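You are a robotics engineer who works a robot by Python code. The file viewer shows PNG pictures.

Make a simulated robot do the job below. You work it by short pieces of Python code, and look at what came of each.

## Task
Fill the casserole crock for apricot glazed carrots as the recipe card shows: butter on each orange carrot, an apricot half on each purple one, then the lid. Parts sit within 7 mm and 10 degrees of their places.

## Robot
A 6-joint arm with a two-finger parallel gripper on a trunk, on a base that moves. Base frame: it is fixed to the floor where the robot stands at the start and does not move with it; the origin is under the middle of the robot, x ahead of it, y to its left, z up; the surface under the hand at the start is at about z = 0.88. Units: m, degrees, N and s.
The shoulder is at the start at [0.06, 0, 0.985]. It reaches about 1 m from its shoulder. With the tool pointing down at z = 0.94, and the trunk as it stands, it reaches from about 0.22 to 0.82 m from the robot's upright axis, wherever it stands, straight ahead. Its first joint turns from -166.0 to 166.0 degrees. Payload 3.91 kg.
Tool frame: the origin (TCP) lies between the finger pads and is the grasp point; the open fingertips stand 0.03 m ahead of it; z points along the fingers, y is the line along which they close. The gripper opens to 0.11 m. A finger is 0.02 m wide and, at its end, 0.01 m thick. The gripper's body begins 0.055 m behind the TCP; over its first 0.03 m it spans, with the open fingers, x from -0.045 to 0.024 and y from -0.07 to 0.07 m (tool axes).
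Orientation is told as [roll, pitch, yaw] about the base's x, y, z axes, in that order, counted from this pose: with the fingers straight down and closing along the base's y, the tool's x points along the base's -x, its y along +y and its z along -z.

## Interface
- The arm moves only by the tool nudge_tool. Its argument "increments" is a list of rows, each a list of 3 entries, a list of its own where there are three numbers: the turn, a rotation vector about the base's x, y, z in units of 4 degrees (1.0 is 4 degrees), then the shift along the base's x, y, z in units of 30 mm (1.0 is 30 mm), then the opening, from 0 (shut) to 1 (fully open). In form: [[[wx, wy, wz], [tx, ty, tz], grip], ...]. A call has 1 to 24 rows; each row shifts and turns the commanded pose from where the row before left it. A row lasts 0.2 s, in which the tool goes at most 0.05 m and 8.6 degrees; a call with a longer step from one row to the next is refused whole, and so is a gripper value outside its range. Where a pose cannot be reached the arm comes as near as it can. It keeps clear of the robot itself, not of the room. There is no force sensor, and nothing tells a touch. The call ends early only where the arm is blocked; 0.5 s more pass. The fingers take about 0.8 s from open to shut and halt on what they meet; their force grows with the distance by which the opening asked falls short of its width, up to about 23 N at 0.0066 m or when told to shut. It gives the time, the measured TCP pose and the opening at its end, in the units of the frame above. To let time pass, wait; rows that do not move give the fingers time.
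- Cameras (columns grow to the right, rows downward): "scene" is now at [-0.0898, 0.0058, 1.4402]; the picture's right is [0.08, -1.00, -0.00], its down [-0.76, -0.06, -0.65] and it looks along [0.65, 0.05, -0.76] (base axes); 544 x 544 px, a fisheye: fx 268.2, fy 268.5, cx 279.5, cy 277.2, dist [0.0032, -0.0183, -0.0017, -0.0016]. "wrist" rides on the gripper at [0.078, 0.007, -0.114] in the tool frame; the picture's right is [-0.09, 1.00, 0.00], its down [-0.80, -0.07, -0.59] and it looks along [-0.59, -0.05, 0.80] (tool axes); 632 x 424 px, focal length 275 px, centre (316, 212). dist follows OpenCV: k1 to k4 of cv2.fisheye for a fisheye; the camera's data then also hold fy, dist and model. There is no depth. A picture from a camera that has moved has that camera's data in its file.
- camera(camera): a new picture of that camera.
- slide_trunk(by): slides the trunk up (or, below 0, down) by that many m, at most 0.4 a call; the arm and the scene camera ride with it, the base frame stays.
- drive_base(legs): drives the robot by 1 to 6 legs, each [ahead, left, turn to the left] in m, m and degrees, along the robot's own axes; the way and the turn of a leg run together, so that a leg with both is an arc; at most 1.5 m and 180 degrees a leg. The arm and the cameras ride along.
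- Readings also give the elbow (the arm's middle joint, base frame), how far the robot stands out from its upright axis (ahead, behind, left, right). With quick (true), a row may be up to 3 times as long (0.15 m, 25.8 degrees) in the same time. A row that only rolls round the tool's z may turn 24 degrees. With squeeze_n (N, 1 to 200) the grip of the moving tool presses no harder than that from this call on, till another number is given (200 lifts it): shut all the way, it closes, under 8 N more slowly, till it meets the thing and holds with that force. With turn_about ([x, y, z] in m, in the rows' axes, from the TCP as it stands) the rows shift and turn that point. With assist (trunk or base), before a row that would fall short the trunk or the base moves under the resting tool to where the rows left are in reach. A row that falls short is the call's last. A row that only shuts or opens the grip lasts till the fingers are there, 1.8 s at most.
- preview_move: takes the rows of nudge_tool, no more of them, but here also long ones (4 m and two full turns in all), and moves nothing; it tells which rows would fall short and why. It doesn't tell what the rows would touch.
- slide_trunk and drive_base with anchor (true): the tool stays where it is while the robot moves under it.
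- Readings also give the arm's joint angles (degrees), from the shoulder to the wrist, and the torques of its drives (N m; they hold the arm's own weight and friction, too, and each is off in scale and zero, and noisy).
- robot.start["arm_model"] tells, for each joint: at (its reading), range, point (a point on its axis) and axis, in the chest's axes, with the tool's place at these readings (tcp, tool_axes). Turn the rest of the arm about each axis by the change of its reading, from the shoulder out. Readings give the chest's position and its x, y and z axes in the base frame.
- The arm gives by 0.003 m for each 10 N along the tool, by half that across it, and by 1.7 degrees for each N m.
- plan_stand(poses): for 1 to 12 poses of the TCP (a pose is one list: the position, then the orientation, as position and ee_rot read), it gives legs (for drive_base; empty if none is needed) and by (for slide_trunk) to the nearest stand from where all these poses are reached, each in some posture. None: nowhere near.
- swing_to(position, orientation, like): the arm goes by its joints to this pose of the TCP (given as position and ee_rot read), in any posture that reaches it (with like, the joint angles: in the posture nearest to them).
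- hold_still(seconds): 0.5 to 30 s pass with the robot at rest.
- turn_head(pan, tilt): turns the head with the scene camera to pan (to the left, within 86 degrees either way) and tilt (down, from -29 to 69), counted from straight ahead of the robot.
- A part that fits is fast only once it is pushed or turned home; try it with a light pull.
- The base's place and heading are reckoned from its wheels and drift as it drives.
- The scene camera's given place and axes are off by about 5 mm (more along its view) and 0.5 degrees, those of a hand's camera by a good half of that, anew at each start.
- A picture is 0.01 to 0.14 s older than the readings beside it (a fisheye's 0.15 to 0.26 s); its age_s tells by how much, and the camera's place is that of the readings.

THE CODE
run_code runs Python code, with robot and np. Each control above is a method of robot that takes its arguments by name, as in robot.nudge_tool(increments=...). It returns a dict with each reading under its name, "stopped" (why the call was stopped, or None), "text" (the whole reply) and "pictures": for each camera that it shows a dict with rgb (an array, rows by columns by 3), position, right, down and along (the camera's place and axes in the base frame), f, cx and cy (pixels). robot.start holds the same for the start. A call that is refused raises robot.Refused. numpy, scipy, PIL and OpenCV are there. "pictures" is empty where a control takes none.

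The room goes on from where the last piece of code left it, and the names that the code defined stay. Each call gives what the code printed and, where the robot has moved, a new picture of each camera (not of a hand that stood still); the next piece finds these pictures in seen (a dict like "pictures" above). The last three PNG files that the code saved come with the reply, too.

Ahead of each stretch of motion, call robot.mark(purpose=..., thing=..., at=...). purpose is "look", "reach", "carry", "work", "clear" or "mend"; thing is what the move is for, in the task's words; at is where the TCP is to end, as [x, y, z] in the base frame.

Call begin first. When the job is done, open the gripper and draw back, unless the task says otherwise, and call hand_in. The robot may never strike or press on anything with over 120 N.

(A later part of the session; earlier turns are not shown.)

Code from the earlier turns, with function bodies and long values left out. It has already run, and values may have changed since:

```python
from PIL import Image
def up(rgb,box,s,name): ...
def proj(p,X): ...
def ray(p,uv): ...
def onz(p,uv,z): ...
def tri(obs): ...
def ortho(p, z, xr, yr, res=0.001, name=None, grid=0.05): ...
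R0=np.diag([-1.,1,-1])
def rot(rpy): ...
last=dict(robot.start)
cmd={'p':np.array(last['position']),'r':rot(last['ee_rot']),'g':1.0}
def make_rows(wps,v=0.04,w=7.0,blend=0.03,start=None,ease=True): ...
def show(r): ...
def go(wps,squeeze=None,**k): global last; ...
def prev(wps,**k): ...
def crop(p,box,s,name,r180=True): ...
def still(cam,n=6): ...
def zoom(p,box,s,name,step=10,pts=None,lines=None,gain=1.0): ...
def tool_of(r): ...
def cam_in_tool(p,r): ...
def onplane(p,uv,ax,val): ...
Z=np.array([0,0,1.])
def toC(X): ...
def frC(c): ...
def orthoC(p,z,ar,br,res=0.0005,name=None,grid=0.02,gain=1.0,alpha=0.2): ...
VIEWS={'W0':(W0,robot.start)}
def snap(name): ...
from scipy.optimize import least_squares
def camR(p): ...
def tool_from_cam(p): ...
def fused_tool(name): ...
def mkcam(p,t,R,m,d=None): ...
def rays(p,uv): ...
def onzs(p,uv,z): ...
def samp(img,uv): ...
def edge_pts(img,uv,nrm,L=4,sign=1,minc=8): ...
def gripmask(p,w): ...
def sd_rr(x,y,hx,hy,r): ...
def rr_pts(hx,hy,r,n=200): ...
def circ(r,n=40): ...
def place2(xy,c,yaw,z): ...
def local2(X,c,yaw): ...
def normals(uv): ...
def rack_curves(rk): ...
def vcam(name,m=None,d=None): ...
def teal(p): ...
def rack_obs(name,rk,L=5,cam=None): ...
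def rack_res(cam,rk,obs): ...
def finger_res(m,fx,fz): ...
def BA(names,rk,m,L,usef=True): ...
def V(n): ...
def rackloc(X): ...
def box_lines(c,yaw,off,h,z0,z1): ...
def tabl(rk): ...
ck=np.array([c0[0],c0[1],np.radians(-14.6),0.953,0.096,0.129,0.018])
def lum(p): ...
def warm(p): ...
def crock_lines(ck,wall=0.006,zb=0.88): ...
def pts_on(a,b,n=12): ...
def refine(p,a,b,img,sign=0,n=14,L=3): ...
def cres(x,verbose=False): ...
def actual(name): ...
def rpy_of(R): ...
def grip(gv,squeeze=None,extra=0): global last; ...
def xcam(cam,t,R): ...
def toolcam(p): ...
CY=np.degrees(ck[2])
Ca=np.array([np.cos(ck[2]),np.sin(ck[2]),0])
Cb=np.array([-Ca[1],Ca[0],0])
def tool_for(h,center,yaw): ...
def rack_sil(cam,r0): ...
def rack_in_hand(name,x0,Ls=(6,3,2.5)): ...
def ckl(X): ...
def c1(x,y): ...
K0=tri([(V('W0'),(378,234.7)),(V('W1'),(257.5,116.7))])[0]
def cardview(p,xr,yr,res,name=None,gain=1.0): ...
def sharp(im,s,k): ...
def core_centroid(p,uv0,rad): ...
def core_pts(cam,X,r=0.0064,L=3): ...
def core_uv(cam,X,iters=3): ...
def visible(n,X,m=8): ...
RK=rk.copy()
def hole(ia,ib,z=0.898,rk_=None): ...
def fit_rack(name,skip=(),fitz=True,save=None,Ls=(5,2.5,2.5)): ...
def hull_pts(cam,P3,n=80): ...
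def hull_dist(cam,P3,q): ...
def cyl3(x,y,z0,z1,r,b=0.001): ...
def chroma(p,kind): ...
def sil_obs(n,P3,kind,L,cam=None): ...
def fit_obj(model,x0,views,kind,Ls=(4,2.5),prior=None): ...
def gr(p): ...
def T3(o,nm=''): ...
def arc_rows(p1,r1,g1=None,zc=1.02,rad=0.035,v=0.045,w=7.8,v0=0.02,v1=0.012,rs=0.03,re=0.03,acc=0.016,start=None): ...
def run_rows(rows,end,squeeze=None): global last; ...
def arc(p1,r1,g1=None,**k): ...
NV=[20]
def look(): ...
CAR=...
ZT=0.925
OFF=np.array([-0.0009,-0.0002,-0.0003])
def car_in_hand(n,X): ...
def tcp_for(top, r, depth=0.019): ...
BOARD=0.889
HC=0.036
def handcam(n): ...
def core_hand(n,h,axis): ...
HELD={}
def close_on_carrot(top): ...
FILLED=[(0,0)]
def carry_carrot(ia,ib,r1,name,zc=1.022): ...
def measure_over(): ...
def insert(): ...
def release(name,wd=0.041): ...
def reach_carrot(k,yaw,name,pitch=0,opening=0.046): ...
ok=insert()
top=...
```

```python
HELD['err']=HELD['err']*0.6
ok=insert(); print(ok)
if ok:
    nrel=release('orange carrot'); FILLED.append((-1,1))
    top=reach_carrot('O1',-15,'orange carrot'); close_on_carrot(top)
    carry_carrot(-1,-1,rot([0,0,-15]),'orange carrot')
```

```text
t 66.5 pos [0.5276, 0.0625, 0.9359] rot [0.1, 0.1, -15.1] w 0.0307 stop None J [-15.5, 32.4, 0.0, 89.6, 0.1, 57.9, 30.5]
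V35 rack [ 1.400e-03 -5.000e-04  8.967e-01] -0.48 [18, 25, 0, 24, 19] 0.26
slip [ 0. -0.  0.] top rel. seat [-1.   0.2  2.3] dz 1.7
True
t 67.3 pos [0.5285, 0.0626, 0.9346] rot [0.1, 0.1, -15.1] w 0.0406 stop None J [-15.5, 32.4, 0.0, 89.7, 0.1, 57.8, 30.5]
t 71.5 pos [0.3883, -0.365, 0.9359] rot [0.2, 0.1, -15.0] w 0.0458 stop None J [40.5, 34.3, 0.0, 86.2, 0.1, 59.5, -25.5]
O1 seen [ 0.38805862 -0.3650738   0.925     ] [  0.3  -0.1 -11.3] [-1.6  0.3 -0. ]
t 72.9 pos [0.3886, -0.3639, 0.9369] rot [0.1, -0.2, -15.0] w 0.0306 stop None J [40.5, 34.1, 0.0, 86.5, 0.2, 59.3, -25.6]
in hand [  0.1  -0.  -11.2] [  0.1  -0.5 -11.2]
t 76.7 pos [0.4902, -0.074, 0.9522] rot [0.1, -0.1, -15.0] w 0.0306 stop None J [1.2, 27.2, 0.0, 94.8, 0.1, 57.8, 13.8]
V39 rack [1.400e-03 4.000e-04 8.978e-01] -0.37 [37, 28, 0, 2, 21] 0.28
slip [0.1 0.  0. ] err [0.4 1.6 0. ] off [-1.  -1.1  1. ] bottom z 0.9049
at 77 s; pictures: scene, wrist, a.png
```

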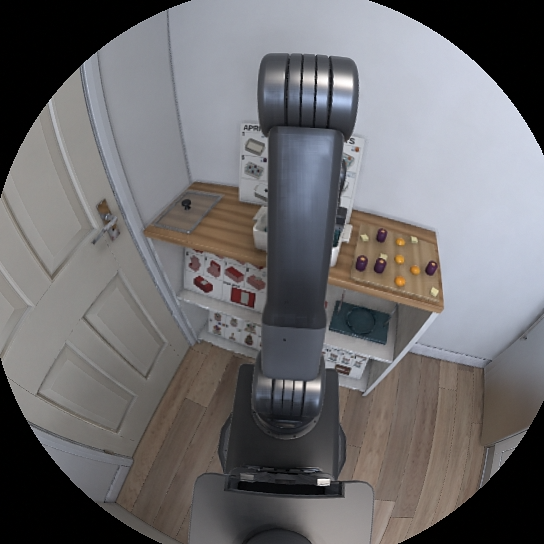

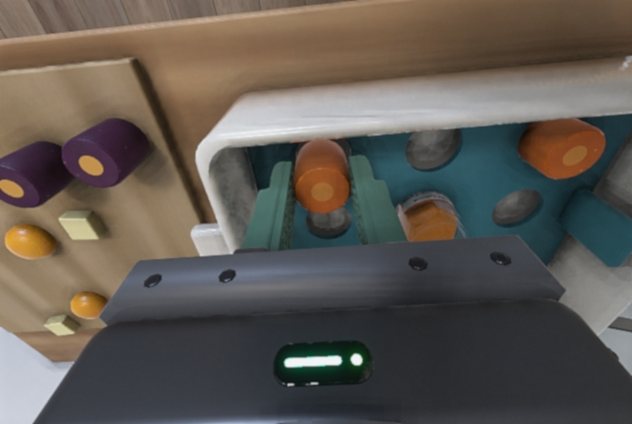

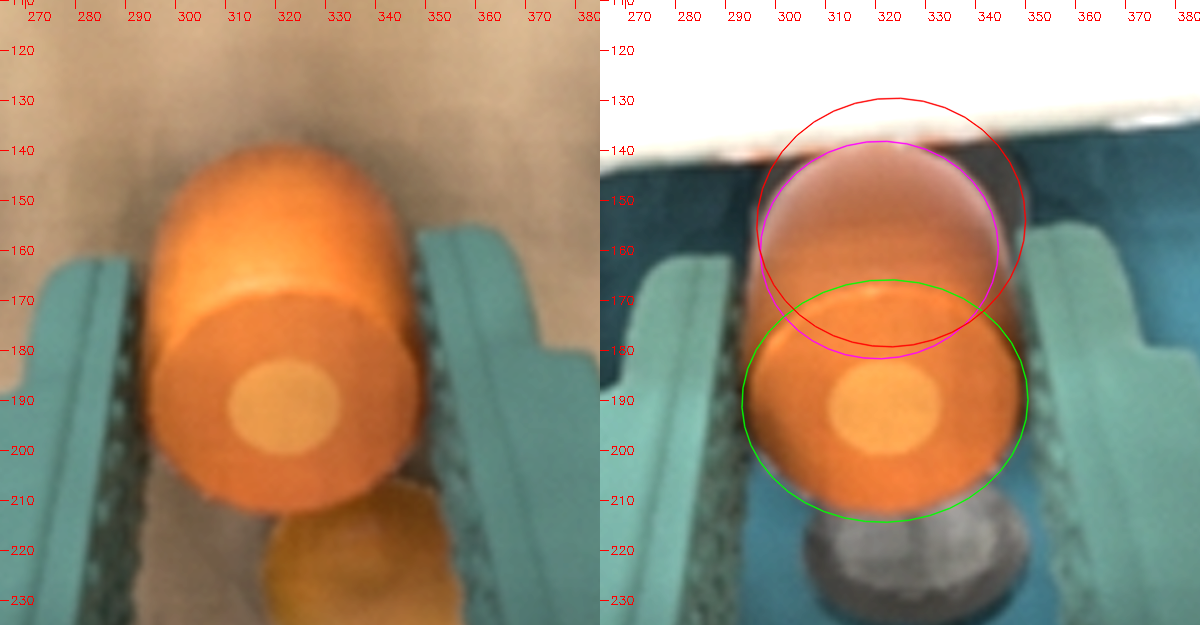

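```python
HELD['err']=HELD['err']*0.75
ok=insert(); print(ok)
if ok:
    nrel=release('orange carrot'); FILLED.append((-1,-1))
    top=reach_carrot('P3',45,'purple carrot'); close_on_carrot(top)
    carry_carrot(0,-1,rot([0,0,45]),'purple carrot')
```

```text
t 78.0 pos [0.4917, -0.0706, 0.9356] rot [0.1, -0.1, -15.0] w 0.0306 stop None J [0.8, 28.7, 0.0, 95.9, 0.1, 55.2, 14.1]
V40 rack [1.200e-03 5.000e-04 8.969e-01] -0.5 [26, 25, 0, 18] 0.19
slip [ 0.1 -0.   0. ] top rel. seat [0.  0.7 2. ] dz 1.2
True
t 78.8 pos [0.4912, -0.0707, 0.9361] rot [0.1, -0.1, -15.0] w 0.0407 stop None J [0.8, 28.6, 0.0, 95.9, 0.1, 55.3, 14.1]
t 81.6 pos [0.4379, -0.1899, 0.9377] rot [0.1, -0.2, 44.9] w 0.0459 stop None J [17.9, 27.1, 0.0, 98.0, 0.2, 54.9, -63.0]
P3 seen [ 0.43939929 -0.19022062  0.925     ] [  0.4  -1.6 -12.2] [-2.1  1.3  0.9]
t 83.1 pos [0.4375, -0.1909, 0.937] rot [0.3, -0.2, 44.9] w 0.0308 stop None J [18.0, 27.2, 0.0, 97.8, 0.3, 55.2, -63.1]
in hand [ -0.1  -0.  -11.4] [  0.9  -0.2 -11.4]
t 85.6 pos [0.5439, -0.086, 0.9526] rot [0.4, -0.2, 45.1] w 0.0308 stop None J [2.7, 33.0, 0.0, 85.2, 0.3, 61.9, -47.8]
V44 rack [0.     0.0012 0.8982] -0.44 [0, 38, 0, 17] 0.15
slip [0. 0. 0.] err [0.4 0.9 0. ] off [-1.9  0.5  0.9] bottom z 0.9049
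at 86 s; pictures: scene, wrist, a.png
```

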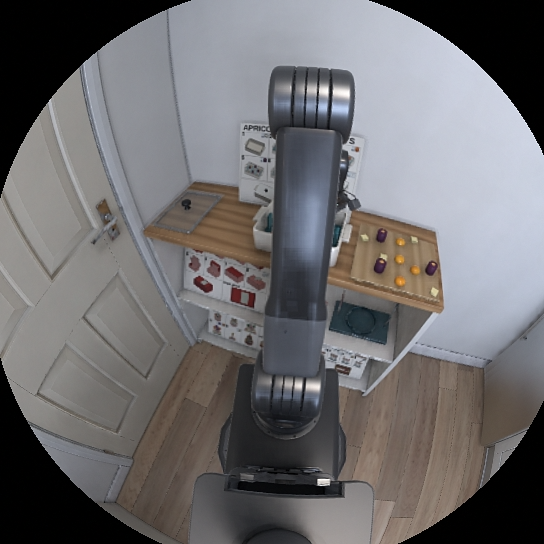

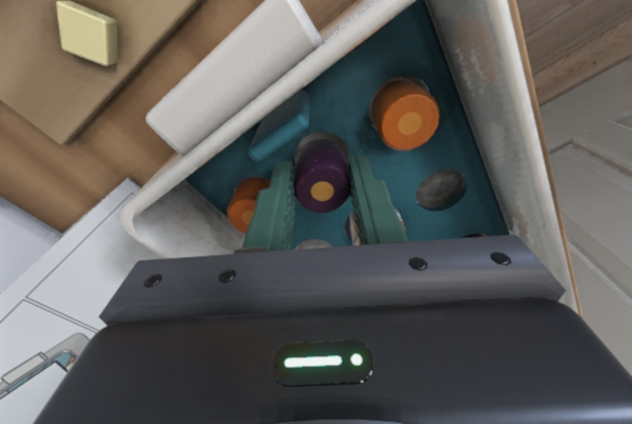

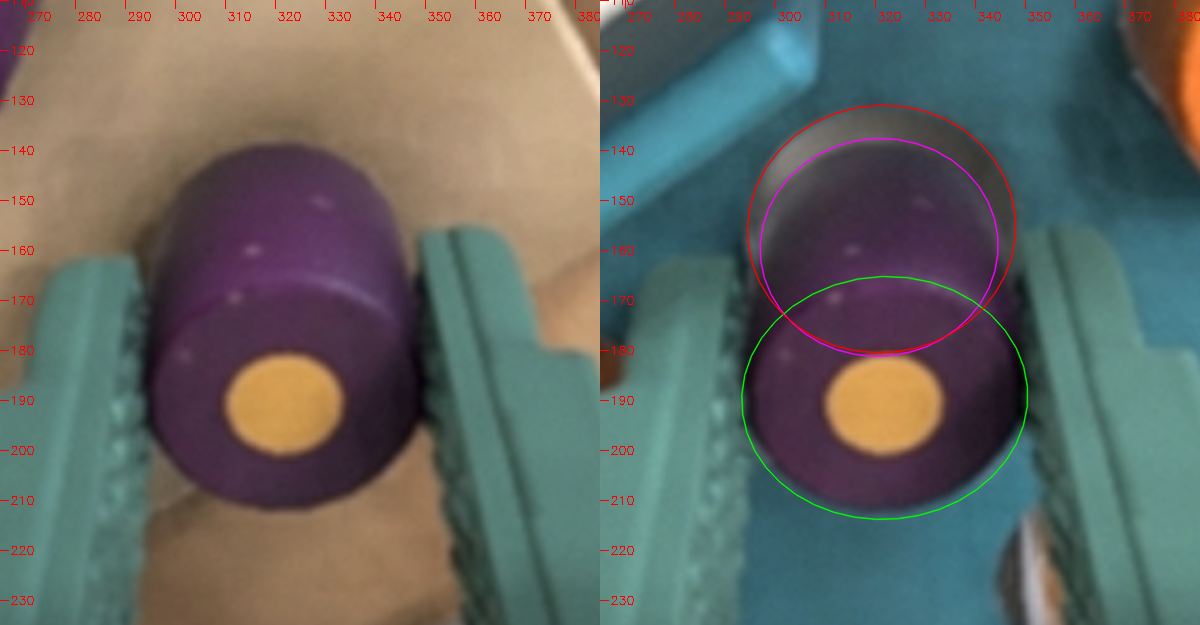

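```python
_fit_rack=fit_rack
def fit_rack(name,skip=(),**k):
    try: return _fit_rack(name,skip=skip,**k)
    except ValueError as e: print('no holes seen'); return RK.copy()
def insert():
    p0=cmd['p']+np.r_[HELD['err'][:2],0]; zt=HELD['zpick']-0.0018
    go([(p0+[0,0,-0.003],None,None,0.004),([p0[0],p0[1],zt],None,None,0.006)]); n=look()
    x=HELD['x']; t,R=actual(n); Rh=R@R0; h=core_hand(n,HELD['h'],HELD['axis']); top=t+Rh@h
    dz=t[2]-cmd['p'][2]; e=(top-hole(*HELD['hole'],0.9235,x))*1000
    print('slip',((h-HELD['h'])*1000).round(1),'top rel. seat',e.round(1),'dz',round(dz*1000,1))
    return np.linalg.norm(h-HELD['h'])<0.002 and e[2]<2.5
HELD['err']=HELD['err']*0.75
ok=insert(); print(ok)
if ok:
    nrel=release('purple carrot'); FILLED.append((0,-1))
    top=reach_carrot('P2',45,'purple carrot'); close_on_carrot(top)
    carry_carrot(0,1,rot([0,0,45]),'purple carrot')
```

```text
t 86.8 pos [0.5446, -0.0875, 0.9356] rot [0.4, -0.2, 45.1] w 0.0308 stop None J [2.7, 34.6, 0.0, 86.0, 0.3, 59.5, -47.8]
slip [0. 0. 0.] top rel. seat [ 1.2 -2.1 -0.1] dz 0.3
True
t 87.6 pos [0.543, -0.0882, 0.9353] rot [0.4, -0.2, 45.1] w 0.0405 stop None J [2.7, 34.6, 0.0, 86.2, 0.3, 59.4, -47.8]
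t 90.2 pos [0.4332, -0.2468, 0.9369] rot [-0.1, -0.2, 45.0] w 0.0456 stop None J [25.2, 29.6, 0.0, 93.9, 0.3, 56.2, -70.4]
P2 seen [ 0.43465205 -0.24626115  0.925     ] [  0.7  -0.9 -12.4] [-2.   0.8  1.1]
t 91.7 pos [0.4342, -0.2475, 0.9372] rot [0.2, -0.3, 45.0] w 0.0308 stop None J [25.3, 29.9, 0.0, 93.6, 0.4, 56.6, -70.5]
in hand [  0.4  -0.  -11.7] [  0.7   0.3 -11.7]
t 95.0 pos [0.5815, 0.0474, 0.9532] rot [0.2, -0.2, 45.0] w 0.0308 stop None J [-12.3, 36.4, 0.0, 79.4, 0.3, 64.0, -32.9]
V49 rack [0.0013 0.0013 0.8972] -0.51 [16, 14, 40] 0.3
slip [0. 0. 0.] err [0.2 1.8 0. ] off [-0.4 -0.6  1.7] bottom z 0.9056
at 95 s; pictures: scene, wrist, a.png
```

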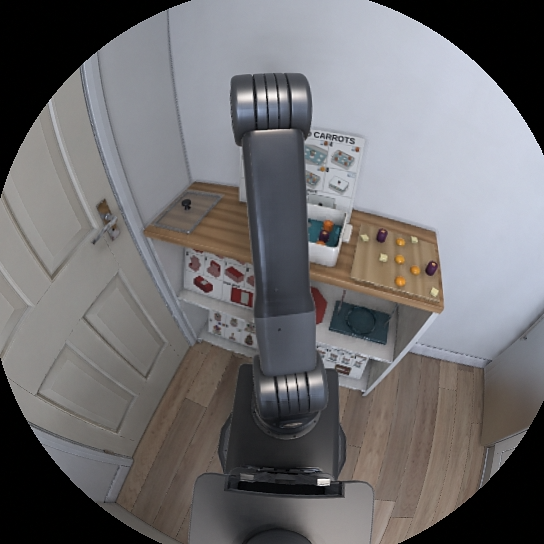

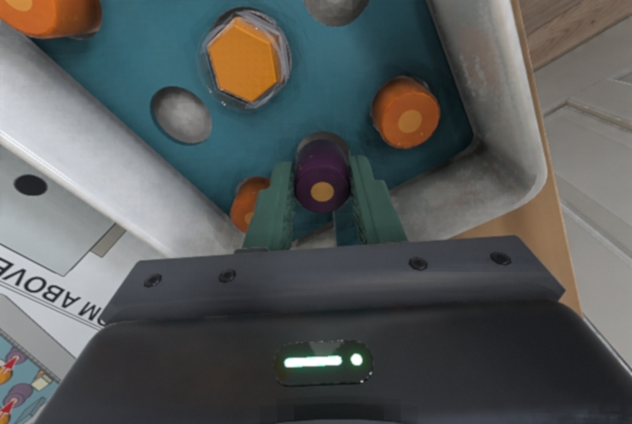

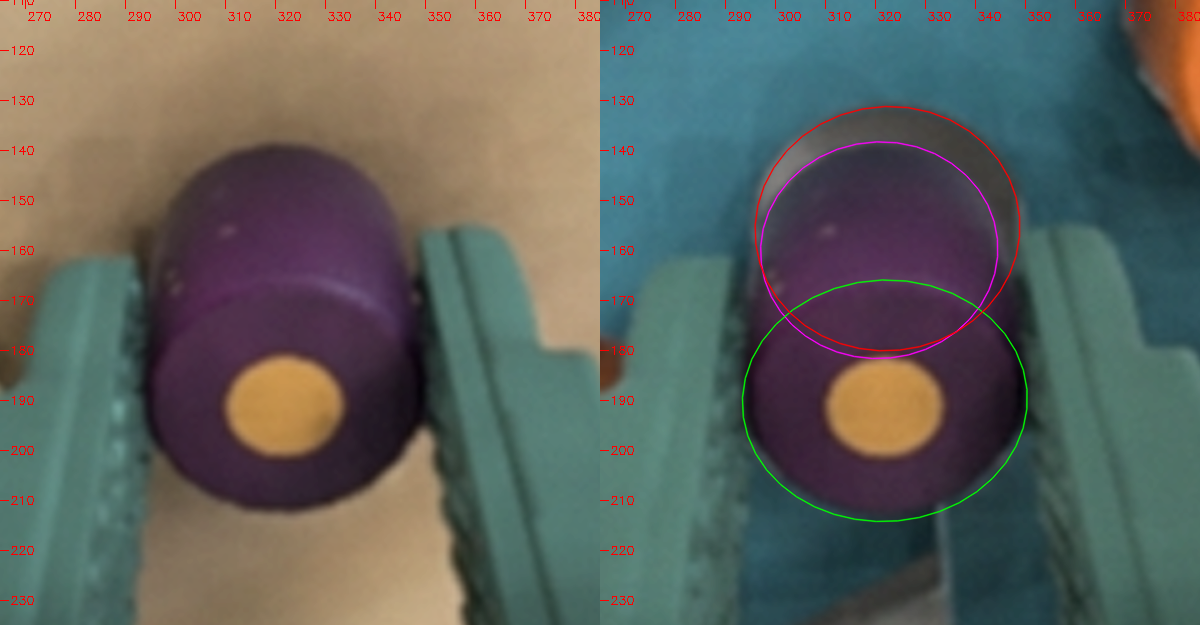

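```python
HELD['err']=HELD['err']*0.75
ok=insert(); print(ok)
if ok:
    nrel=release('purple carrot'); FILLED.append((0,1))
    top=reach_carrot('P1',-15,'purple carrot',opening=0.043); close_on_carrot(top)
    carry_carrot(-1,0,rot([0,0,-15]),'purple carrot')
```

```text
t 96.3 pos [0.5812, 0.0489, 0.9359] rot [0.2, -0.2, 45.0] w 0.0308 stop None J [-12.4, 37.7, 0.0, 80.5, 0.3, 61.7, -32.7]
slip [0. 0. 0.] top rel. seat [-1.2 -0.7  0.7] dz 1.4
True
t 97.1 pos [0.5811, 0.0491, 0.9364] rot [0.2, -0.1, 45.0] w 0.0405 stop None J [-12.5, 37.7, 0.0, 80.4, 0.3, 61.8, -32.7]
t 101.4 pos [0.4408, -0.4222, 0.9386] rot [0.1, 0.0, -15.1] w 0.0427 stop None J [41.4, 42.6, 0.0, 71.2, 0.0, 66.2, -26.3]
P1 seen [ 0.44138867 -0.42250362  0.925     ] [ -0.2  -0.6 -13.4] [0.1 0.2 2.1]
t 102.9 pos [0.4404, -0.4218, 0.9389] rot [0.1, -0.1, -15.1] w 0.0308 stop None J [41.4, 42.5, 0.0, 71.3, 0.1, 66.0, -26.3]
in hand [ -0.5   0.1 -12.1] [  1.2  -0.3 -12.1]
t 106.9 pos [0.5084, -0.0035, 0.9531] rot [0.0, -0.1, -15.1] w 0.0308 stop None J [-7.8, 28.3, 0.0, 92.7, 0.0, 58.9, 23.0]
V54 rack [-7.000e-04  4.000e-04  8.978e-01] -0.4 [5, 0] 0.11
slip [0. 0. 0.] err [-0.4 -0.2  0. ] off [-2.3  1.4  1.5] bottom z 0.9054
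at 107 s; pictures: scene, wrist, a.png
```

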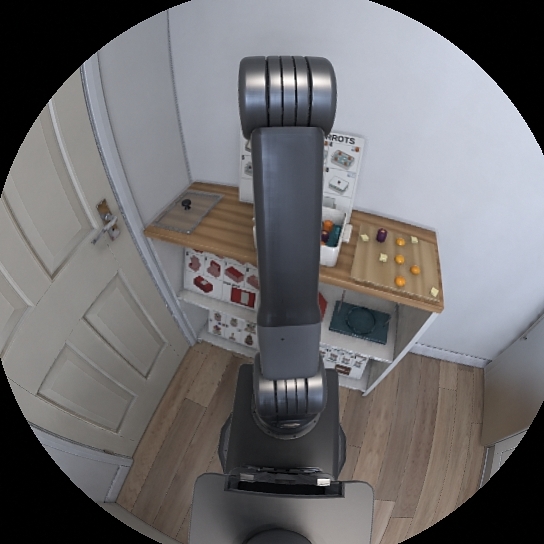

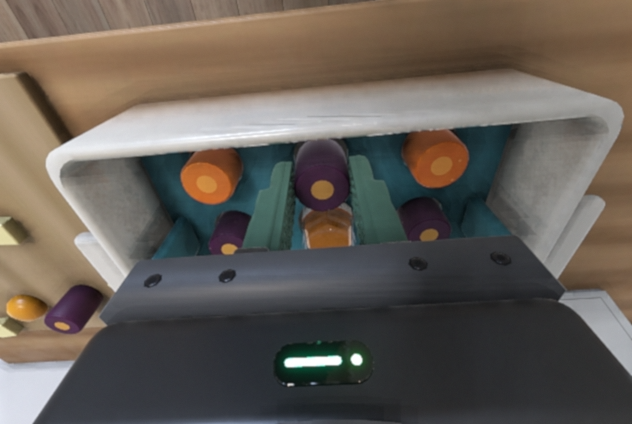

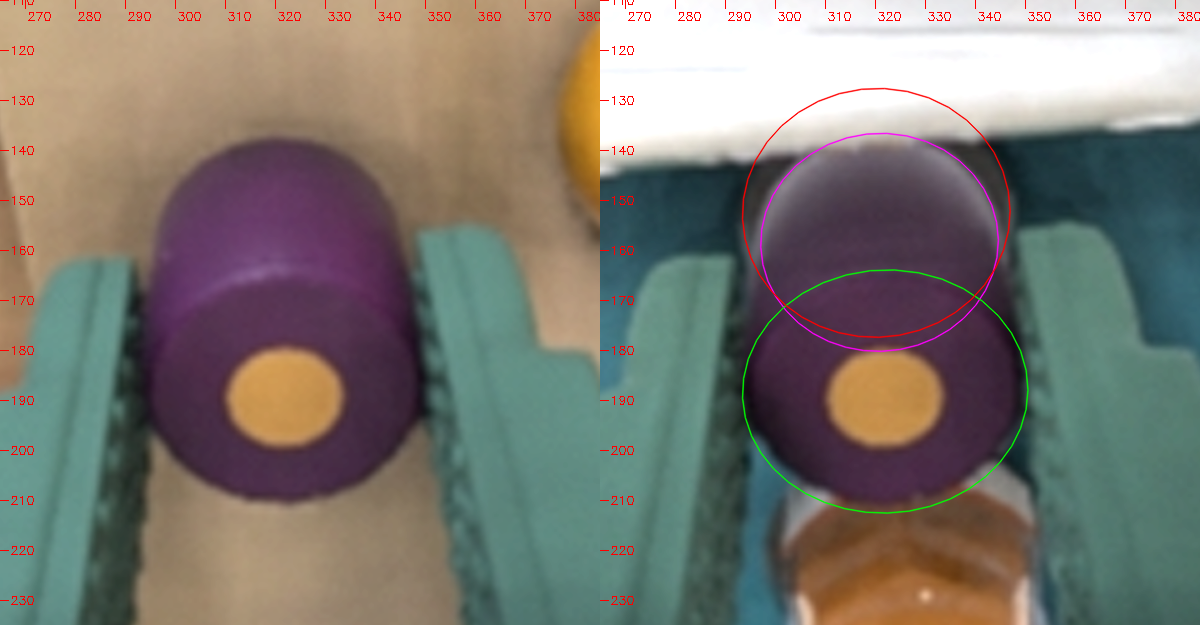

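```python
def cores(n,keys,z=0.9232,x=None):
    out={}
    for k in keys:
        X=hole(*k,z,x)
        if visible(n,X,10):
            c=core_uv(V(n),X)
            if c is not None: out[k]=c[1]
    return out
for n in ['V29','V34','V39','V44','V49','V54']:
    cs=cores(n,[k for k in FILLED if k!=(0,0)])
    print(n,{k:(np.array(local2(v-hole(*k),[0,0],ck[2]))*1000).round(1).tolist() for k,v in cs.items()})
n='V54'; t,R=actual(n); bot=t+R@R0@(HELD['h']-HELD['axis']*HC); print('bottom rel nominal hole',(np.array(local2(bot-hole(-1,0),[0,0],ck[2]))*1000).round(1))
```

```text
V29 {(1, -1): [0.1, -0.0]}
V34 {}
V39 {(-1, 1): [0.1, -1.1]}
V44 {(-1, -1): [0.1, 1.9]}
V49 {(-1, 1): [1.1, 0.3]}
V54 {(-1, 1): [-0.4, -0.7], (-1, -1): [-0.3, 2.6]}
bottom rel nominal hole [-1.6  1.2]
at 107 s; pictures: none, as the robot has not moved
```

```python
HELD['err']=0.0008*Ca-0.0005*Cb; HELD['x']=RK.copy()
ok=insert(); print(ok)
if ok:
    nrel=release('purple carrot'); FILLED.append((-1,0))
    top=reach_carrot('P4',-15,'purple carrot'); close_on_carrot(top)
    carry_carrot(1,0,rot([0,0,-15]),'purple carrot')
```

```text
t 108.1 pos [0.5105, -0.0054, 0.9358] rot [0.0, 0.0, -15.1] w 0.0308 stop None J [-7.7, 30.0, 0.0, 93.4, 0.0, 56.4, 22.8]
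slip [0.1 0.  0. ] top rel. seat [ 0.8 -0.1  0.2] dz 1.3
True
t 108.9 pos [0.5115, -0.0059, 0.9349] rot [0.0, 0.0, -15.1] w 0.0407 stop None J [-7.5, 30.1, 0.0, 93.4, 0.0, 56.4, 22.7]
t 112.3 pos [0.571, -0.281, 0.9361] rot [0.1, -0.2, -15.0] w 0.0458 stop None J [22.3, 44.2, 0.0, 68.4, 0.1, 67.1, -7.3]
P4 seen [ 0.57301318 -0.27996984  0.925     ] [  1.6   0.5 -12. ] [-2.3 -0.5  0.7]
t 113.6 pos [0.5711, -0.2812, 0.9361] rot [0.2, 0.0, -15.0] w 0.0305 stop None J [22.4, 44.4, 0.0, 68.1, 0.2, 67.4, -7.4]
in hand [  1.2  -0.  -11.1] [  0.7   0.3 -11.1]
t 117.1 pos [0.6135, -0.0341, 0.9529] rot [0.2, 0.0, -15.0] w 0.0305 stop None J [-3.2, 40.0, 0.0, 73.2, 0.2, 66.7, 18.1]
V59 rack [ 1.10e-03 -4.00e-04  8.98e-01] -0.4 [15] 0.11
slip [0. 0. 0.] err [0.5 0.4 0. ] off [-1.6 -0.6  1.3] bottom z 0.9052
at 117 s; pictures: scene, wrist, a.png
```

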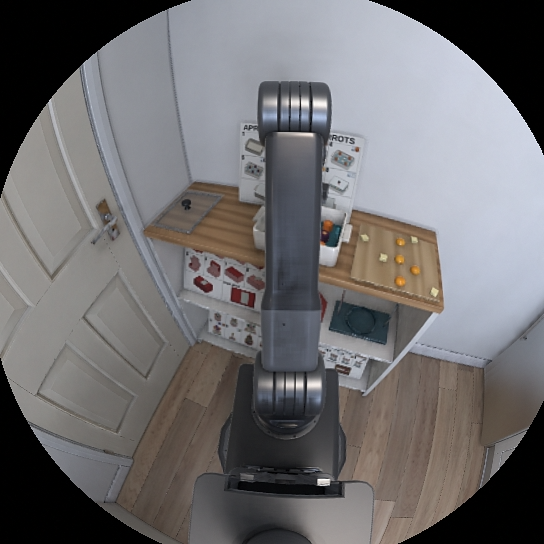

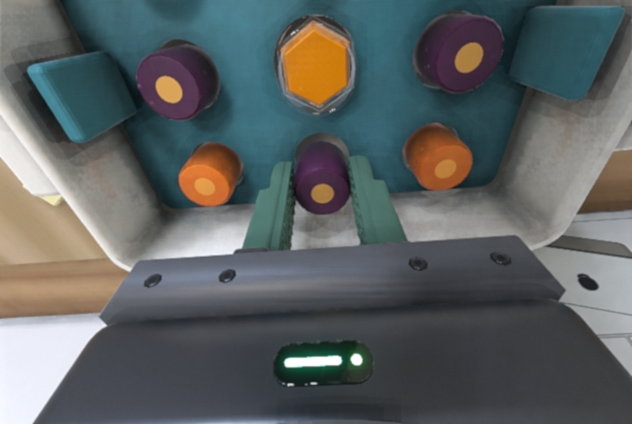

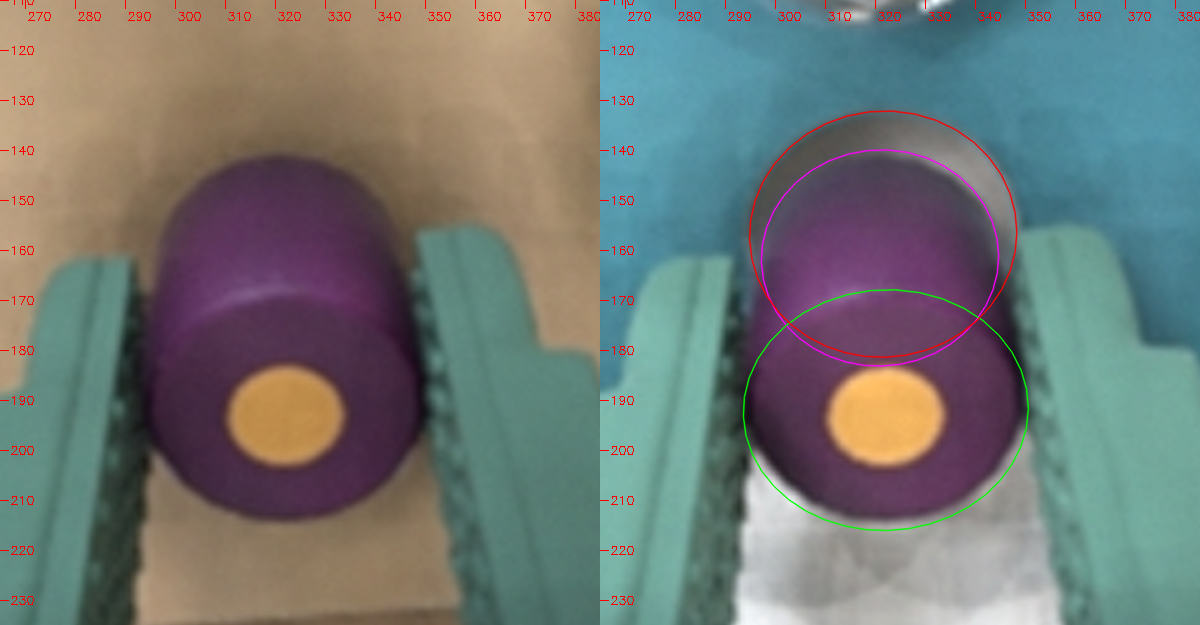

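```python
HELD['err']=HELD['err']*0.75
ok=insert(); print(ok)
if ok:
    nrel=release('purple carrot'); FILLED.append((1,0))
SB=0.011; ZB=0.899
def sq_pts(x,z,h=SB,m=0.75,n=7):
    s=np.linspace(-m*h,m*h,n); P_=[];N_=[]
    for k in range(4):
        a=x[2]+k*np.pi/2; u=np.array([np.cos(a),np.sin(a),0]); v_=np.array([-u[1],u[0],0]); c=np.array([x[0],x[1],z])
        P_+= [c+u*h+v_*t for t in s]; N_+=[u]*n
    return np.array(P_),np.array(N_)
def butter_fit(cam,x0,z,gm=None,Ls=(7,4,2.5),sides=(0,1,2,3),h=0.0108):
    x=np.array(x0,float); G=cam['rgb'].astype(float)[...,1]
    for L in Ls:
        P_,N_=sq_pts(x,z,h); uv=proj(cam,P_); tg=proj(cam,P_+np.cross(Z,N_)*1e-3)-uv; nr=np.stack([tg[:,1],-tg[:,0]],1); nr/=np.linalg.norm(nr,axis=1)[:,None]
        nr*=np.sign(np.sum(nr*(proj(cam,P_+N_*1e-3)-uv),1))[:,None]
        q,ok=edge_pts(G,uv,nr,L,-1,4); side=np.repeat(np.arange(4),7); ok&=np.isin(side,sides)
        if gm is not None:
            ii=np.clip(np.round(q).astype(int),0,[631,423]); ok&=~gm[ii[:,1],ii[:,0]]
        if ok.sum()<8: return None
        X=onzs(cam,q[ok],z); sd_=side[ok]
        def f(y):
            a=y[2]+sd_*np.pi/2; return np.r_[((X[:,0]-y[0])*np.cos(a)+(X[:,1]-y[1])*np.sin(a)-h)*1000,(y[:2]-x0[:2])*20]
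        s=least_squares(f,x,loss='soft_l1',f_scale=0.3,x_scale=[1e-3,1e-3,0.1]); x=s.x
    return x,np.median(np.abs(s.fun)),int(ok.sum())
BUT={'B1':np.r_[frC([0.4435,-0.315,0])[:2],np.radians(-13.5-24)],'B2':np.r_[frC([0.5305,-0.1487,0])[:2],np.radians(-13.5-4)],'B3':np.r_[frC([0.6045,-0.0838,0])[:2],np.radians(-13.5+32)],'B4':np.r_[frC([0.661,-0.259,0])[:2],np.radians(-13.5)]}
for k,x0 in BUT.items():
    for n in VIEWS:
        if visible(n,np.r_[x0[:2],ZB],14):
            p,r=VIEWS[n]; o=butter_fit(V(n),x0,ZB,gripmask(p,r.get('gripper_width',0.11)))
            if o and o[2]>=20 and o[1]<0.5: print(k,n,o[0][:2].round(4),toC(np.r_[o[0][:2],0])[:2].round(4),np.degrees(o[0][2]).round(1),round(o[1],2),o[2])
```

```text
t 118.5 pos [0.6152, -0.0341, 0.9362] rot [0.1, 0.0, -15.0] w 0.0305 stop None J [-3.2, 41.3, 0.0, 74.1, 0.2, 64.5, 18.2]
slip [0. 0. 0.] top rel. seat [0.9 0.4 0.8] dz 0.9
True
t 119.3 pos [0.6151, -0.0342, 0.9365] rot [0.1, 0.0, -15.0] w 0.0406 stop None J [-3.2, 41.3, 0.0, 74.0, 0.2, 64.6, 18.2]
B1 W0 [ 0.3575 -0.4104] [ 0.4434 -0.3156] -37.1 0.28 28
B1 V37 [ 0.3576 -0.4096] [ 0.4433 -0.3148] -38.2 0.17 26
B1 V38 [ 0.3583 -0.4096] [ 0.444  -0.3147] -37.9 0.09 28
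B2 W0 [ 0.4818 -0.2697] [ 0.5314 -0.1498] -19.5 0.37 28
B2 W10 [ 0.4824 -0.2705] [ 0.5322 -0.1504] -19.7 0.06 28
B2 W11 [ 0.482  -0.2694] [ 0.5316 -0.1494] -19.7 0.17 25
B2 W12 [ 0.4824 -0.2709] [ 0.5323 -0.1508] -19.8 0.13 28
B2 V27 [ 0.4832 -0.2705] [ 0.533  -0.1502] -19.1 0.1 28
B2 V28 [ 0.483  -0.2715] [ 0.533  -0.1513] -18.9 0.05 28
B2 V39 [ 0.4833 -0.2701] [ 0.533  -0.1498] -19.9 0.08 28
B2 V40 [ 0.4826 -0.2679] [ 0.5319 -0.1479] -19.8 0.06 28
B2 V41 [ 0.4827 -0.2691] [ 0.5322 -0.149 ] -19.3 0.07 28
B2 V42 [ 0.4825 -0.2685] [ 0.5319 -0.1485] -19.8 0.08 28
B2 V43 [ 0.4819 -0.2688] [ 0.5313 -0.1489] -19.7 0.07 28
B2 V52 [ 0.483  -0.2711] [ 0.5329 -0.1509] -18.8 0.13 28
B2 V53 [ 0.4812 -0.2714] [ 0.5312 -0.1516] -18.9 0.14 28
B3 W0 [ 0.568  -0.2221] [ 0.6042 -0.0834] 18.5 0.37 28
B3 W1 [ 0.5684 -0.2232] [ 0.6048 -0.0843] 18.8 0.17 24
B3 W10 [ 0.5683 -0.2227] [ 0.6046 -0.0839] 18.2 0.07 28
B3 V22 [ 0.5692 -0.2233] [ 0.6056 -0.0843] 18.5 0.06 28
B3 V23 [ 0.57   -0.2231] [ 0.6063 -0.0839] 18.3 0.06 28
B3 V27 [ 0.5691 -0.2226] [ 0.6054 -0.0836] 17.7 0.16 28
B3 V28 [ 0.5685 -0.2241] [ 0.6051 -0.0852] 17.4 0.15 28
B3 V44 [ 0.5692 -0.2203] [ 0.6049 -0.0813] 17.8 0.05 27
B3 V45 [ 0.5694 -0.2212] [ 0.6053 -0.0821] 18.1 0.09 26
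B3 V46 [ 0.5697 -0.2213] [ 0.6057 -0.0822] 17.9 0.04 28
B3 V57 [ 0.5686 -0.2226] [ 0.6048 -0.0838] 18.5 0.06 28
B3 V58 [ 0.5681 -0.2234] [ 0.6045 -0.0846] 18.4 0.06 28
B4 V57 [ 0.5827 -0.4062] [ 0.6614 -0.259 ] -8.2 0.04 23
B4 V58 [ 0.5822 -0.4058] [ 0.6609 -0.2587] -8.0 0.05 23
at 119 s; pictures: scene, wrist
```

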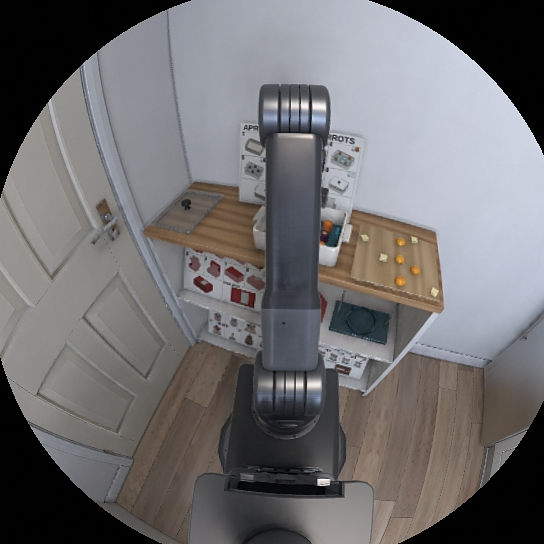

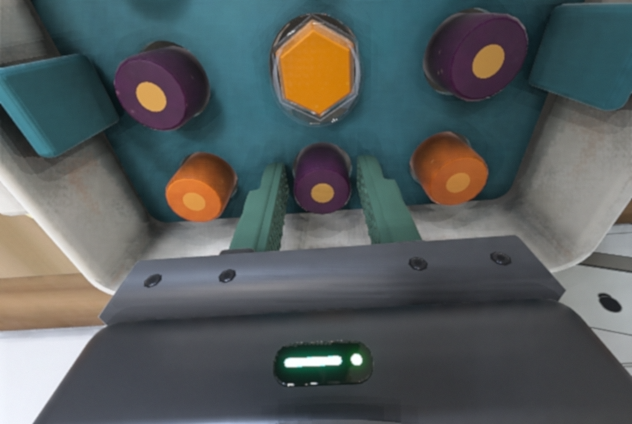

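```python
BUT={'B1':[0.3578,-0.4099,-37.8],'B2':[0.4825,-0.2700,-19.5],'B3':[0.5690,-0.2226,18.2],'B4':[0.5824,-0.4060,-8.1]}
# better card plane
Ktop=frC([0.7273,-0.0169,1.1778]); ex=-Cb.copy(); K1=(frC([0.713,0.1835,1.072]),); 
ey=Ktop-K0; ey-=ex*(ey@ex); ey/=np.linalg.norm(ey); nK=np.cross(ex,ey)
d=ray(V('W2'),(328.5,56.5)); c=V('W2')['position']; K1=(c+d*((K0-c)@nK)/(d@nK),); print(toC(K1[0]))
ims=[cardview(V(n),(0.0,0.1),(-0.085,0.0),0.00015,None,1.2) for n in ('W1','W2','V49','V50')]
Image.fromarray(np.vstack([np.hstack(ims[:2]),np.hstack(ims[2:])])).save('a.png')
ims=[cardview(V(n),(-0.1,0.0),(-0.085,0.0),0.00015,None,1.2) for n in ('W1','W2','V49','V50')]
Image.fromarray(np.vstack([np.hstack(ims[:2]),np.hstack(ims[2:])])).save('b.png')
```

```text
[0.71488508 0.18478512 1.06770977]
at 119 s; pictures: a.png, b.png
```

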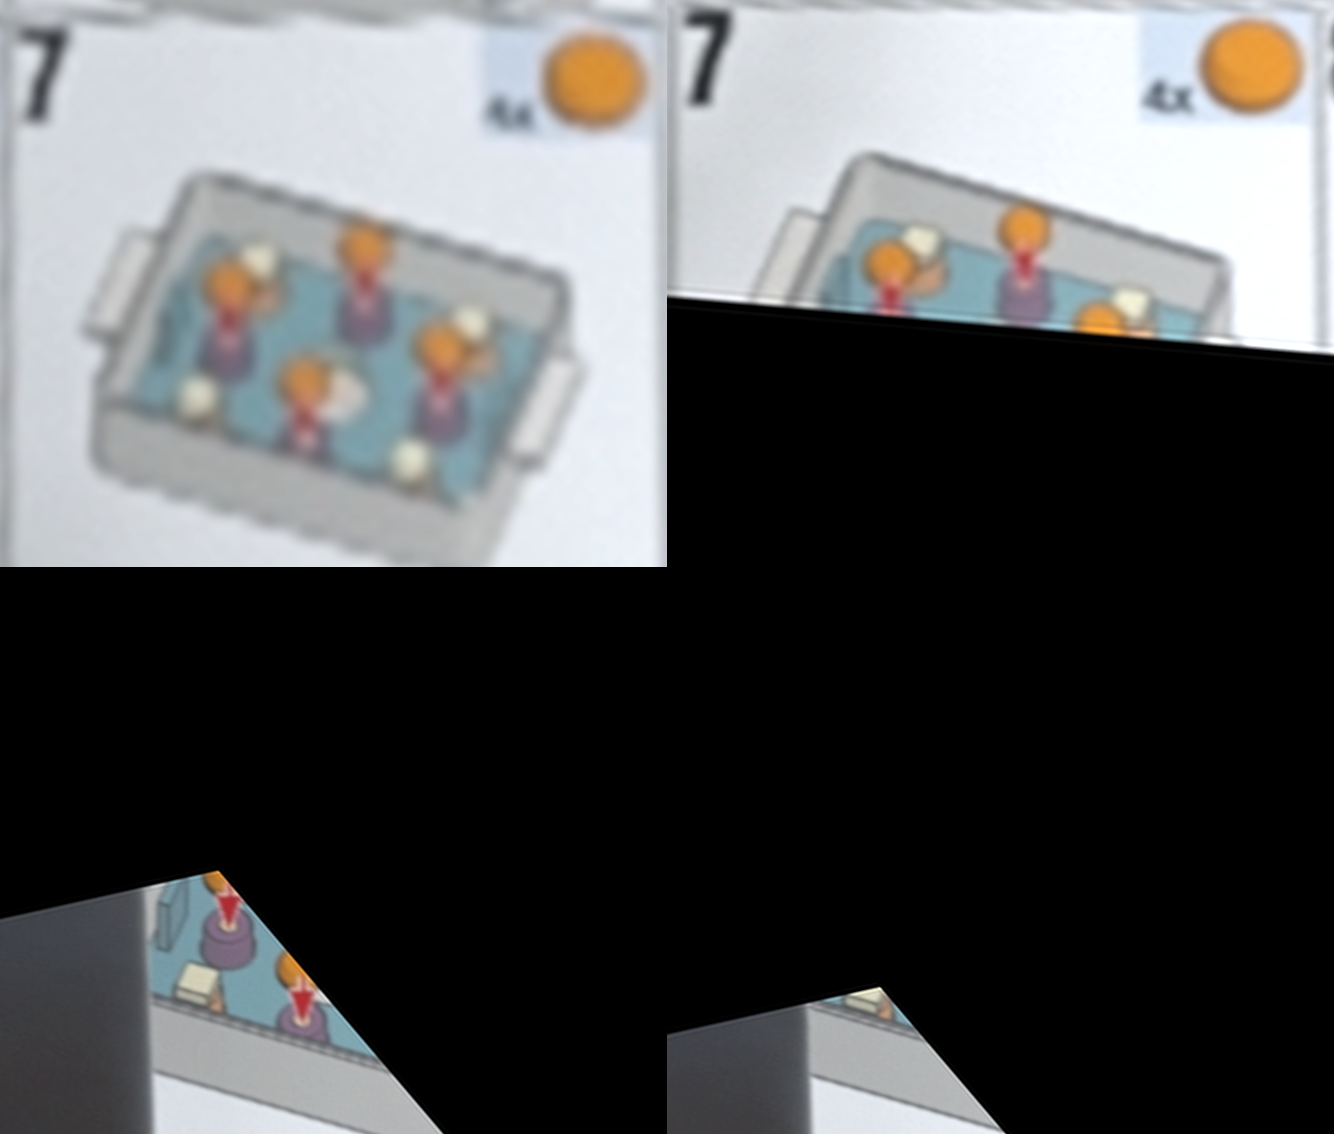

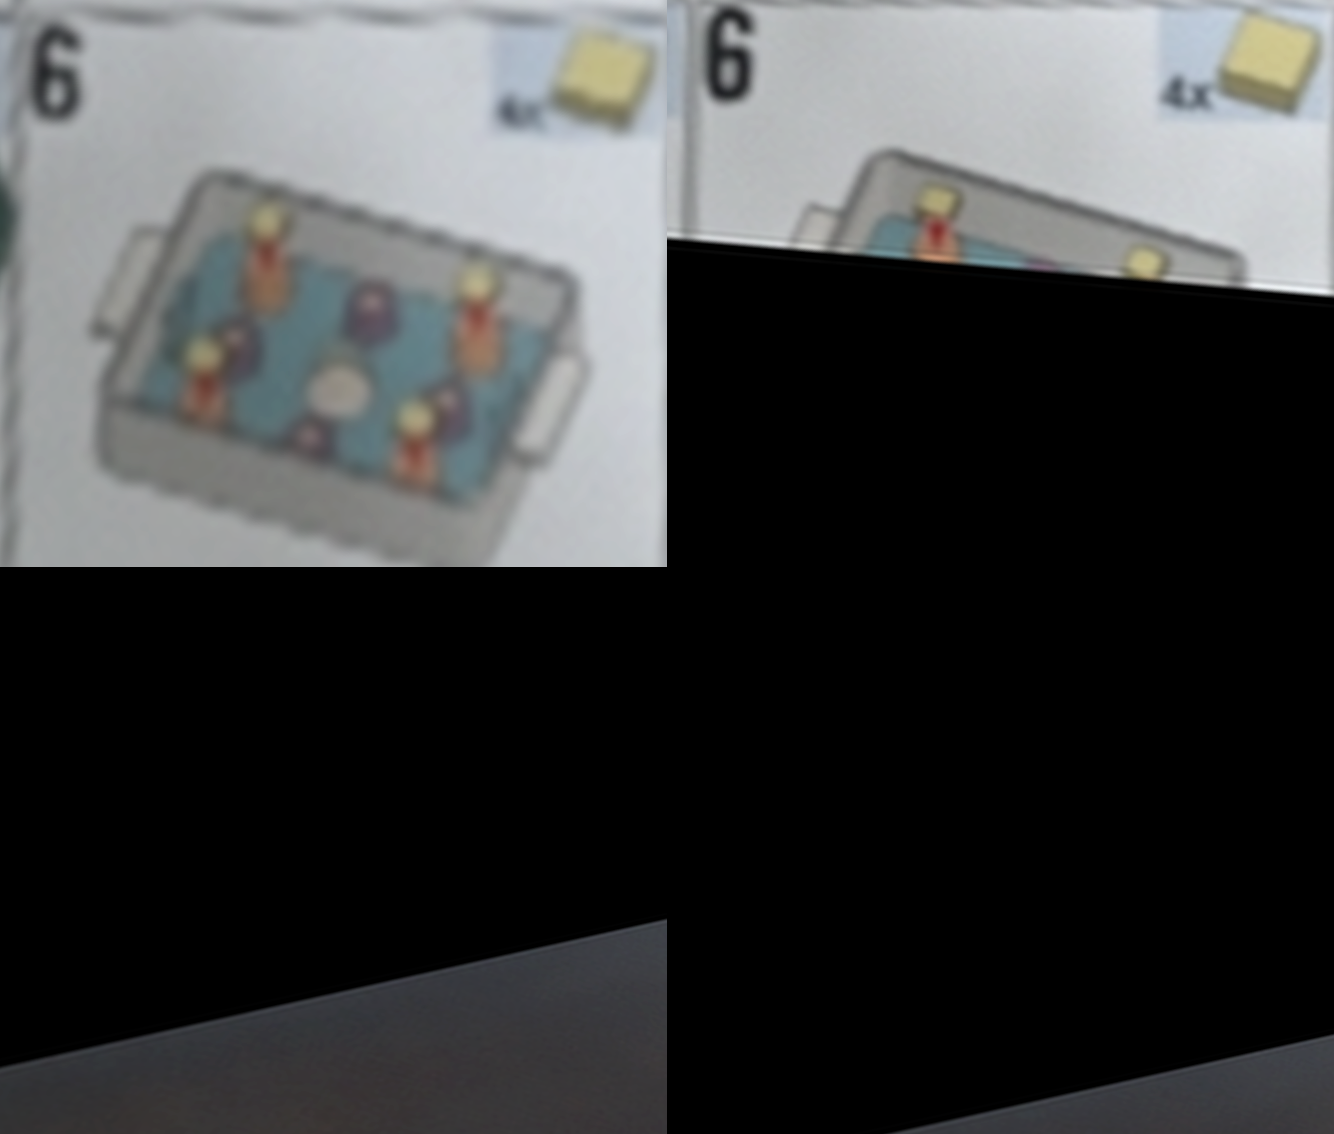

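```python
placed_at={(1,-1):26,(1,1):31,(-1,1):36,(-1,-1):41,(0,-1):46,(0,1):51,(-1,0):56,(1,0):61}
TOP={}
for k,i0 in placed_at.items():
    obs=[];Xs=[]
    for i in range(i0,NV[0]+1):
        n='V%d'%i; X=hole(*k,0.9232)
        if np.linalg.norm(actual(n)[0][:2]-ck[:2])>0.12 or not visible(n,X,14): continue
        c=core_uv(V(n),X)
        if c is not None: obs.append((V(n),c[0])); Xs.append(c[1])
    Xs=np.array(Xs); TOP[k]=Xs.mean(0)
    print(k,len(obs),ckl(TOP[k]),(Xs.std(0)*1000).round(1),ckl(tri(obs)[0]) if len(obs)>2 else '')
```

```text
(1, -1) 7 [ 0.0558 -0.0704  0.9232] [0.4 0.9 0. ] [ 0.0566 -0.0714  0.9219]
(1, 1) 4 [0.0575 0.07   0.9232] [0.3 0.5 0. ] [0.0578 0.0702 0.9226]
(-1, 1) 10 [-0.0534  0.0692  0.9232] [0.8 0.6 0. ] [-0.0527  0.0701  0.9217]
(-1, -1) 7 [-0.0544 -0.0683  0.9232] [0.5 0.8 0. ] [-0.054  -0.0684  0.922 ]
(0, -1) 4 [ 0.0018 -0.0696  0.9232] [0.7 0.4 0. ] [ 0.0019 -0.0697  0.9225]
(0, 1) 4 [0.0015 0.0702 0.9232] [0.5 0.6 0. ] [0.0024 0.0723 0.919 ]
(-1, 0) 1 [-5.220e-02 -6.000e-04  9.232e-01] [0. 0. 0.] 
(1, 0) 1 [ 5.740e-02 -2.000e-04  9.232e-01] [0. 0. 0.]
at 119 s; pictures: none, as the robot has not moved
```

```python
ZC=0.9225; OFF=np.array([-0.0013,-0.0002,0.0008])
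def reach_butter(k):
    x=BUT[k]; g=np.array([x[0],x[1],BOARD+0.002+0.03]); r1=rot([0,0,x[2]])
    robot.mark(purpose='reach',thing='butter',at=g.tolist())
    arc(g-OFF,r1,0.036/0.11,zc=1.005,rs=0.035,re=0.03,v1=0.008)
    n=look(); p,r=VIEWS[n]; t,R=actual(n)
    o=butter_fit(V(n),[x[0],x[1],np.radians(x[2])],ZB,gripmask(p,r['gripper_width']))
    h=(R@R0).T@(np.r_[o[0][:2],ZB]-t); print(k,'in hand frame',(h*1000).round(1),'dyaw',(np.degrees(o[0][2])-rpy_of(R)[2]).round(1),o[1:],'off',((t-cmd['p'])*1000).round(1))
    assert abs(h[0])<0.004 and abs(h[1])<0.004
    return h
def butter_hand(n,h):
    o=butter_fit(handcam(n),[h[0],h[1],0],h[2],None,Ls=(5,3,2.5)); return o
def close_on_butter(h):
    grip(0.0,5); n=look(); o=butter_hand(n,[h[0],0,h[2]]); print('held',(o[0][:2]*1000).round(1),np.degrees(o[0][2]).round(1),o[1:])
    assert 0.019<last['gripper_width']<0.024
    HELD.clear(); HELD.update(h=np.r_[o[0][0],0,h[2]],n=n,zpick=cmd['p'][2],yaw=np.degrees(o[0][2]))
h=reach_butter('B3'); close_on_butter(h)
P_,_=sq_pts([HELD['h'][0],0,0],HELD['h'][2],0.0108)
zoom(VIEWS[HELD['n']][0],(265,110,385,235),6,'a.png',pts=proj(handcam(HELD['n']),P_))
```

```text
t 122.1 pos [0.5681, -0.2229, 0.9211] rot [0.1, -0.1, 18.1] w 0.0355 stop None J [17.0, 42.3, 0.0, 74.9, 0.2, 62.8, -35.3]
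B3 in hand frame [  0.4  -0.3 -21.5] dyaw 0.3 (np.float64(0.10993196211128362), 28) off [-2.8  0.2  0.3]
t 123.8 pos [0.5683, -0.2225, 0.9209] rot [0.0, -0.2, 18.2] w 0.0216 stop None J [16.9, 42.2, 0.0, 75.1, 0.2, 62.4, -35.2]
held [-0.5  0.3] -1.2 (np.float64(0.1730033867961946), 28)
at 124 s; pictures: scene, wrist, a.png
```

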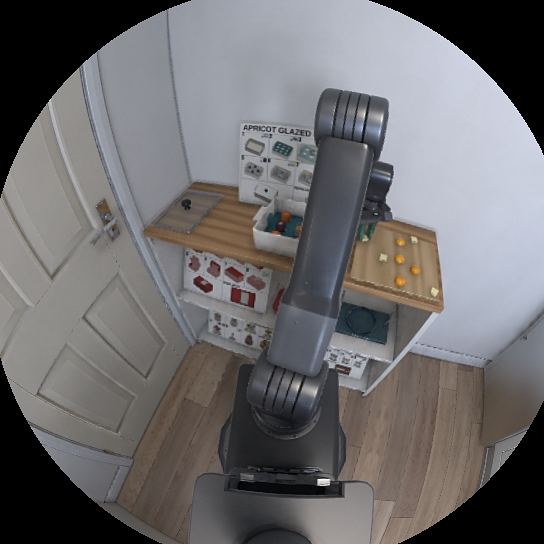

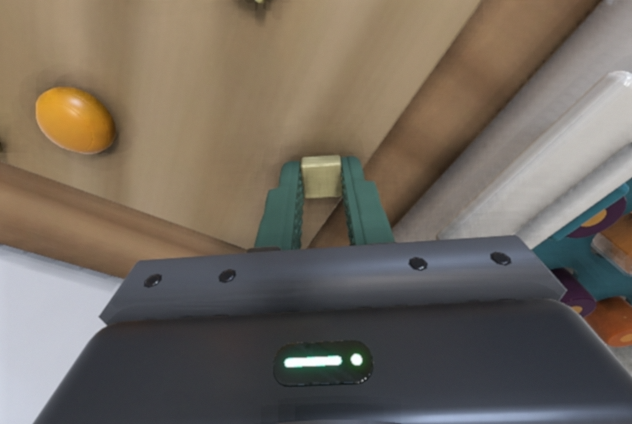

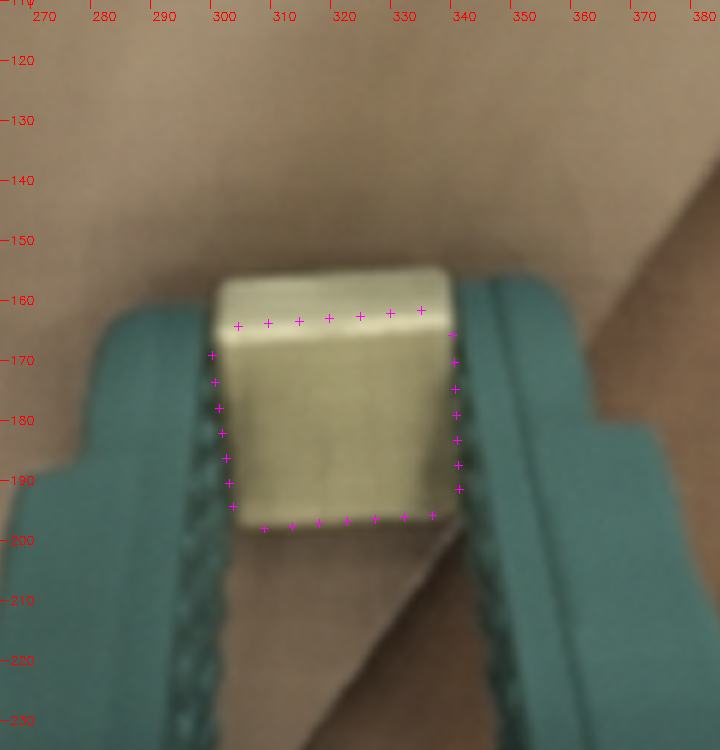

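```python
def seat(k):
    # between the carrot's top and the card's place
    nom=place2(np.array([[k[0]*0.055,k[1]*0.070]]),ck[:2],ck[2],ZC)[0]; s_=0.75*TOP[k]+0.25*nom; s_[2]=ZC; return s_
def landmarks_shift(n,excl):
    cs=cores(n,[k for k in TOP if k not in excl],z=0.9232)
    if not cs: return np.zeros(3),0
    return np.median([v-TOP[k] for k,v in cs.items()],axis=0),len(cs)
COVERED=[]
def set_on(k,yaw,name,dz=0.0335):
    r1=rot([0,0,yaw]); tg=seat(k)-r1.apply(HELD['h']*[1,1,0]); c=tg-OFF; c[2]=HELD['zpick']+dz
    robot.mark(purpose='carry',thing=name,at=(c+OFF).tolist())
    arc(c,r1,zc=1.012,rad=0.03,rs=0.035,re=0.025,v0=0.016,v1=0.006); COVERED.append(k)
    n=look(); t,R=actual(n); sh,m=landmarks_shift(n,COVERED)
    e=t+R@R0@(HELD['h']*[1,1,0])-sh-TOP[k]; print('rel. carrot (a,b mm)',(np.array(local2(e,[0,0],ck[2]))*1000).round(1),'landmarks',m,(sh*1000).round(1),'off',((t-cmd['p'])*1000).round(1),'yaw',(rpy_of(R)[2]-CY).round(1))
    i1=zoom(VIEWS[HELD['n']][0],(265,110,385,235),5,None,gain=1.3); i2=zoom(VIEWS[n][0],(265,110,385,235),5,None,gain=1.3,lines=[proj(V(n),place2(circ(0.014),TOP[k]+sh,0,ZC))])
    Image.fromarray(np.hstack([i1,i2])).save('a.png'); HELD['n2']=n
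    return e
e=set_on((1,-1),CY,'butter'); print(butter_hand(HELD['n2'],HELD['h']))
```

```text
t 126.4 pos [0.5969, -0.1024, 0.9548] rot [0.0, -0.4, -14.8] w 0.0216 stop None J [3.8, 38.8, 0.0, 75.0, -0.2, 65.7, 11.2]
rel. carrot (a,b mm) [-0.2  0.2] landmarks 3 [-1.2 -1.   0. ] off [-2.5 -1.1  0.8] yaw 0.1
(array([-0.0004319 , -0.00054608, -0.00087852]), np.float64(0.2101799148788823), 26)
at 126 s; pictures: scene, wrist, a.png
```

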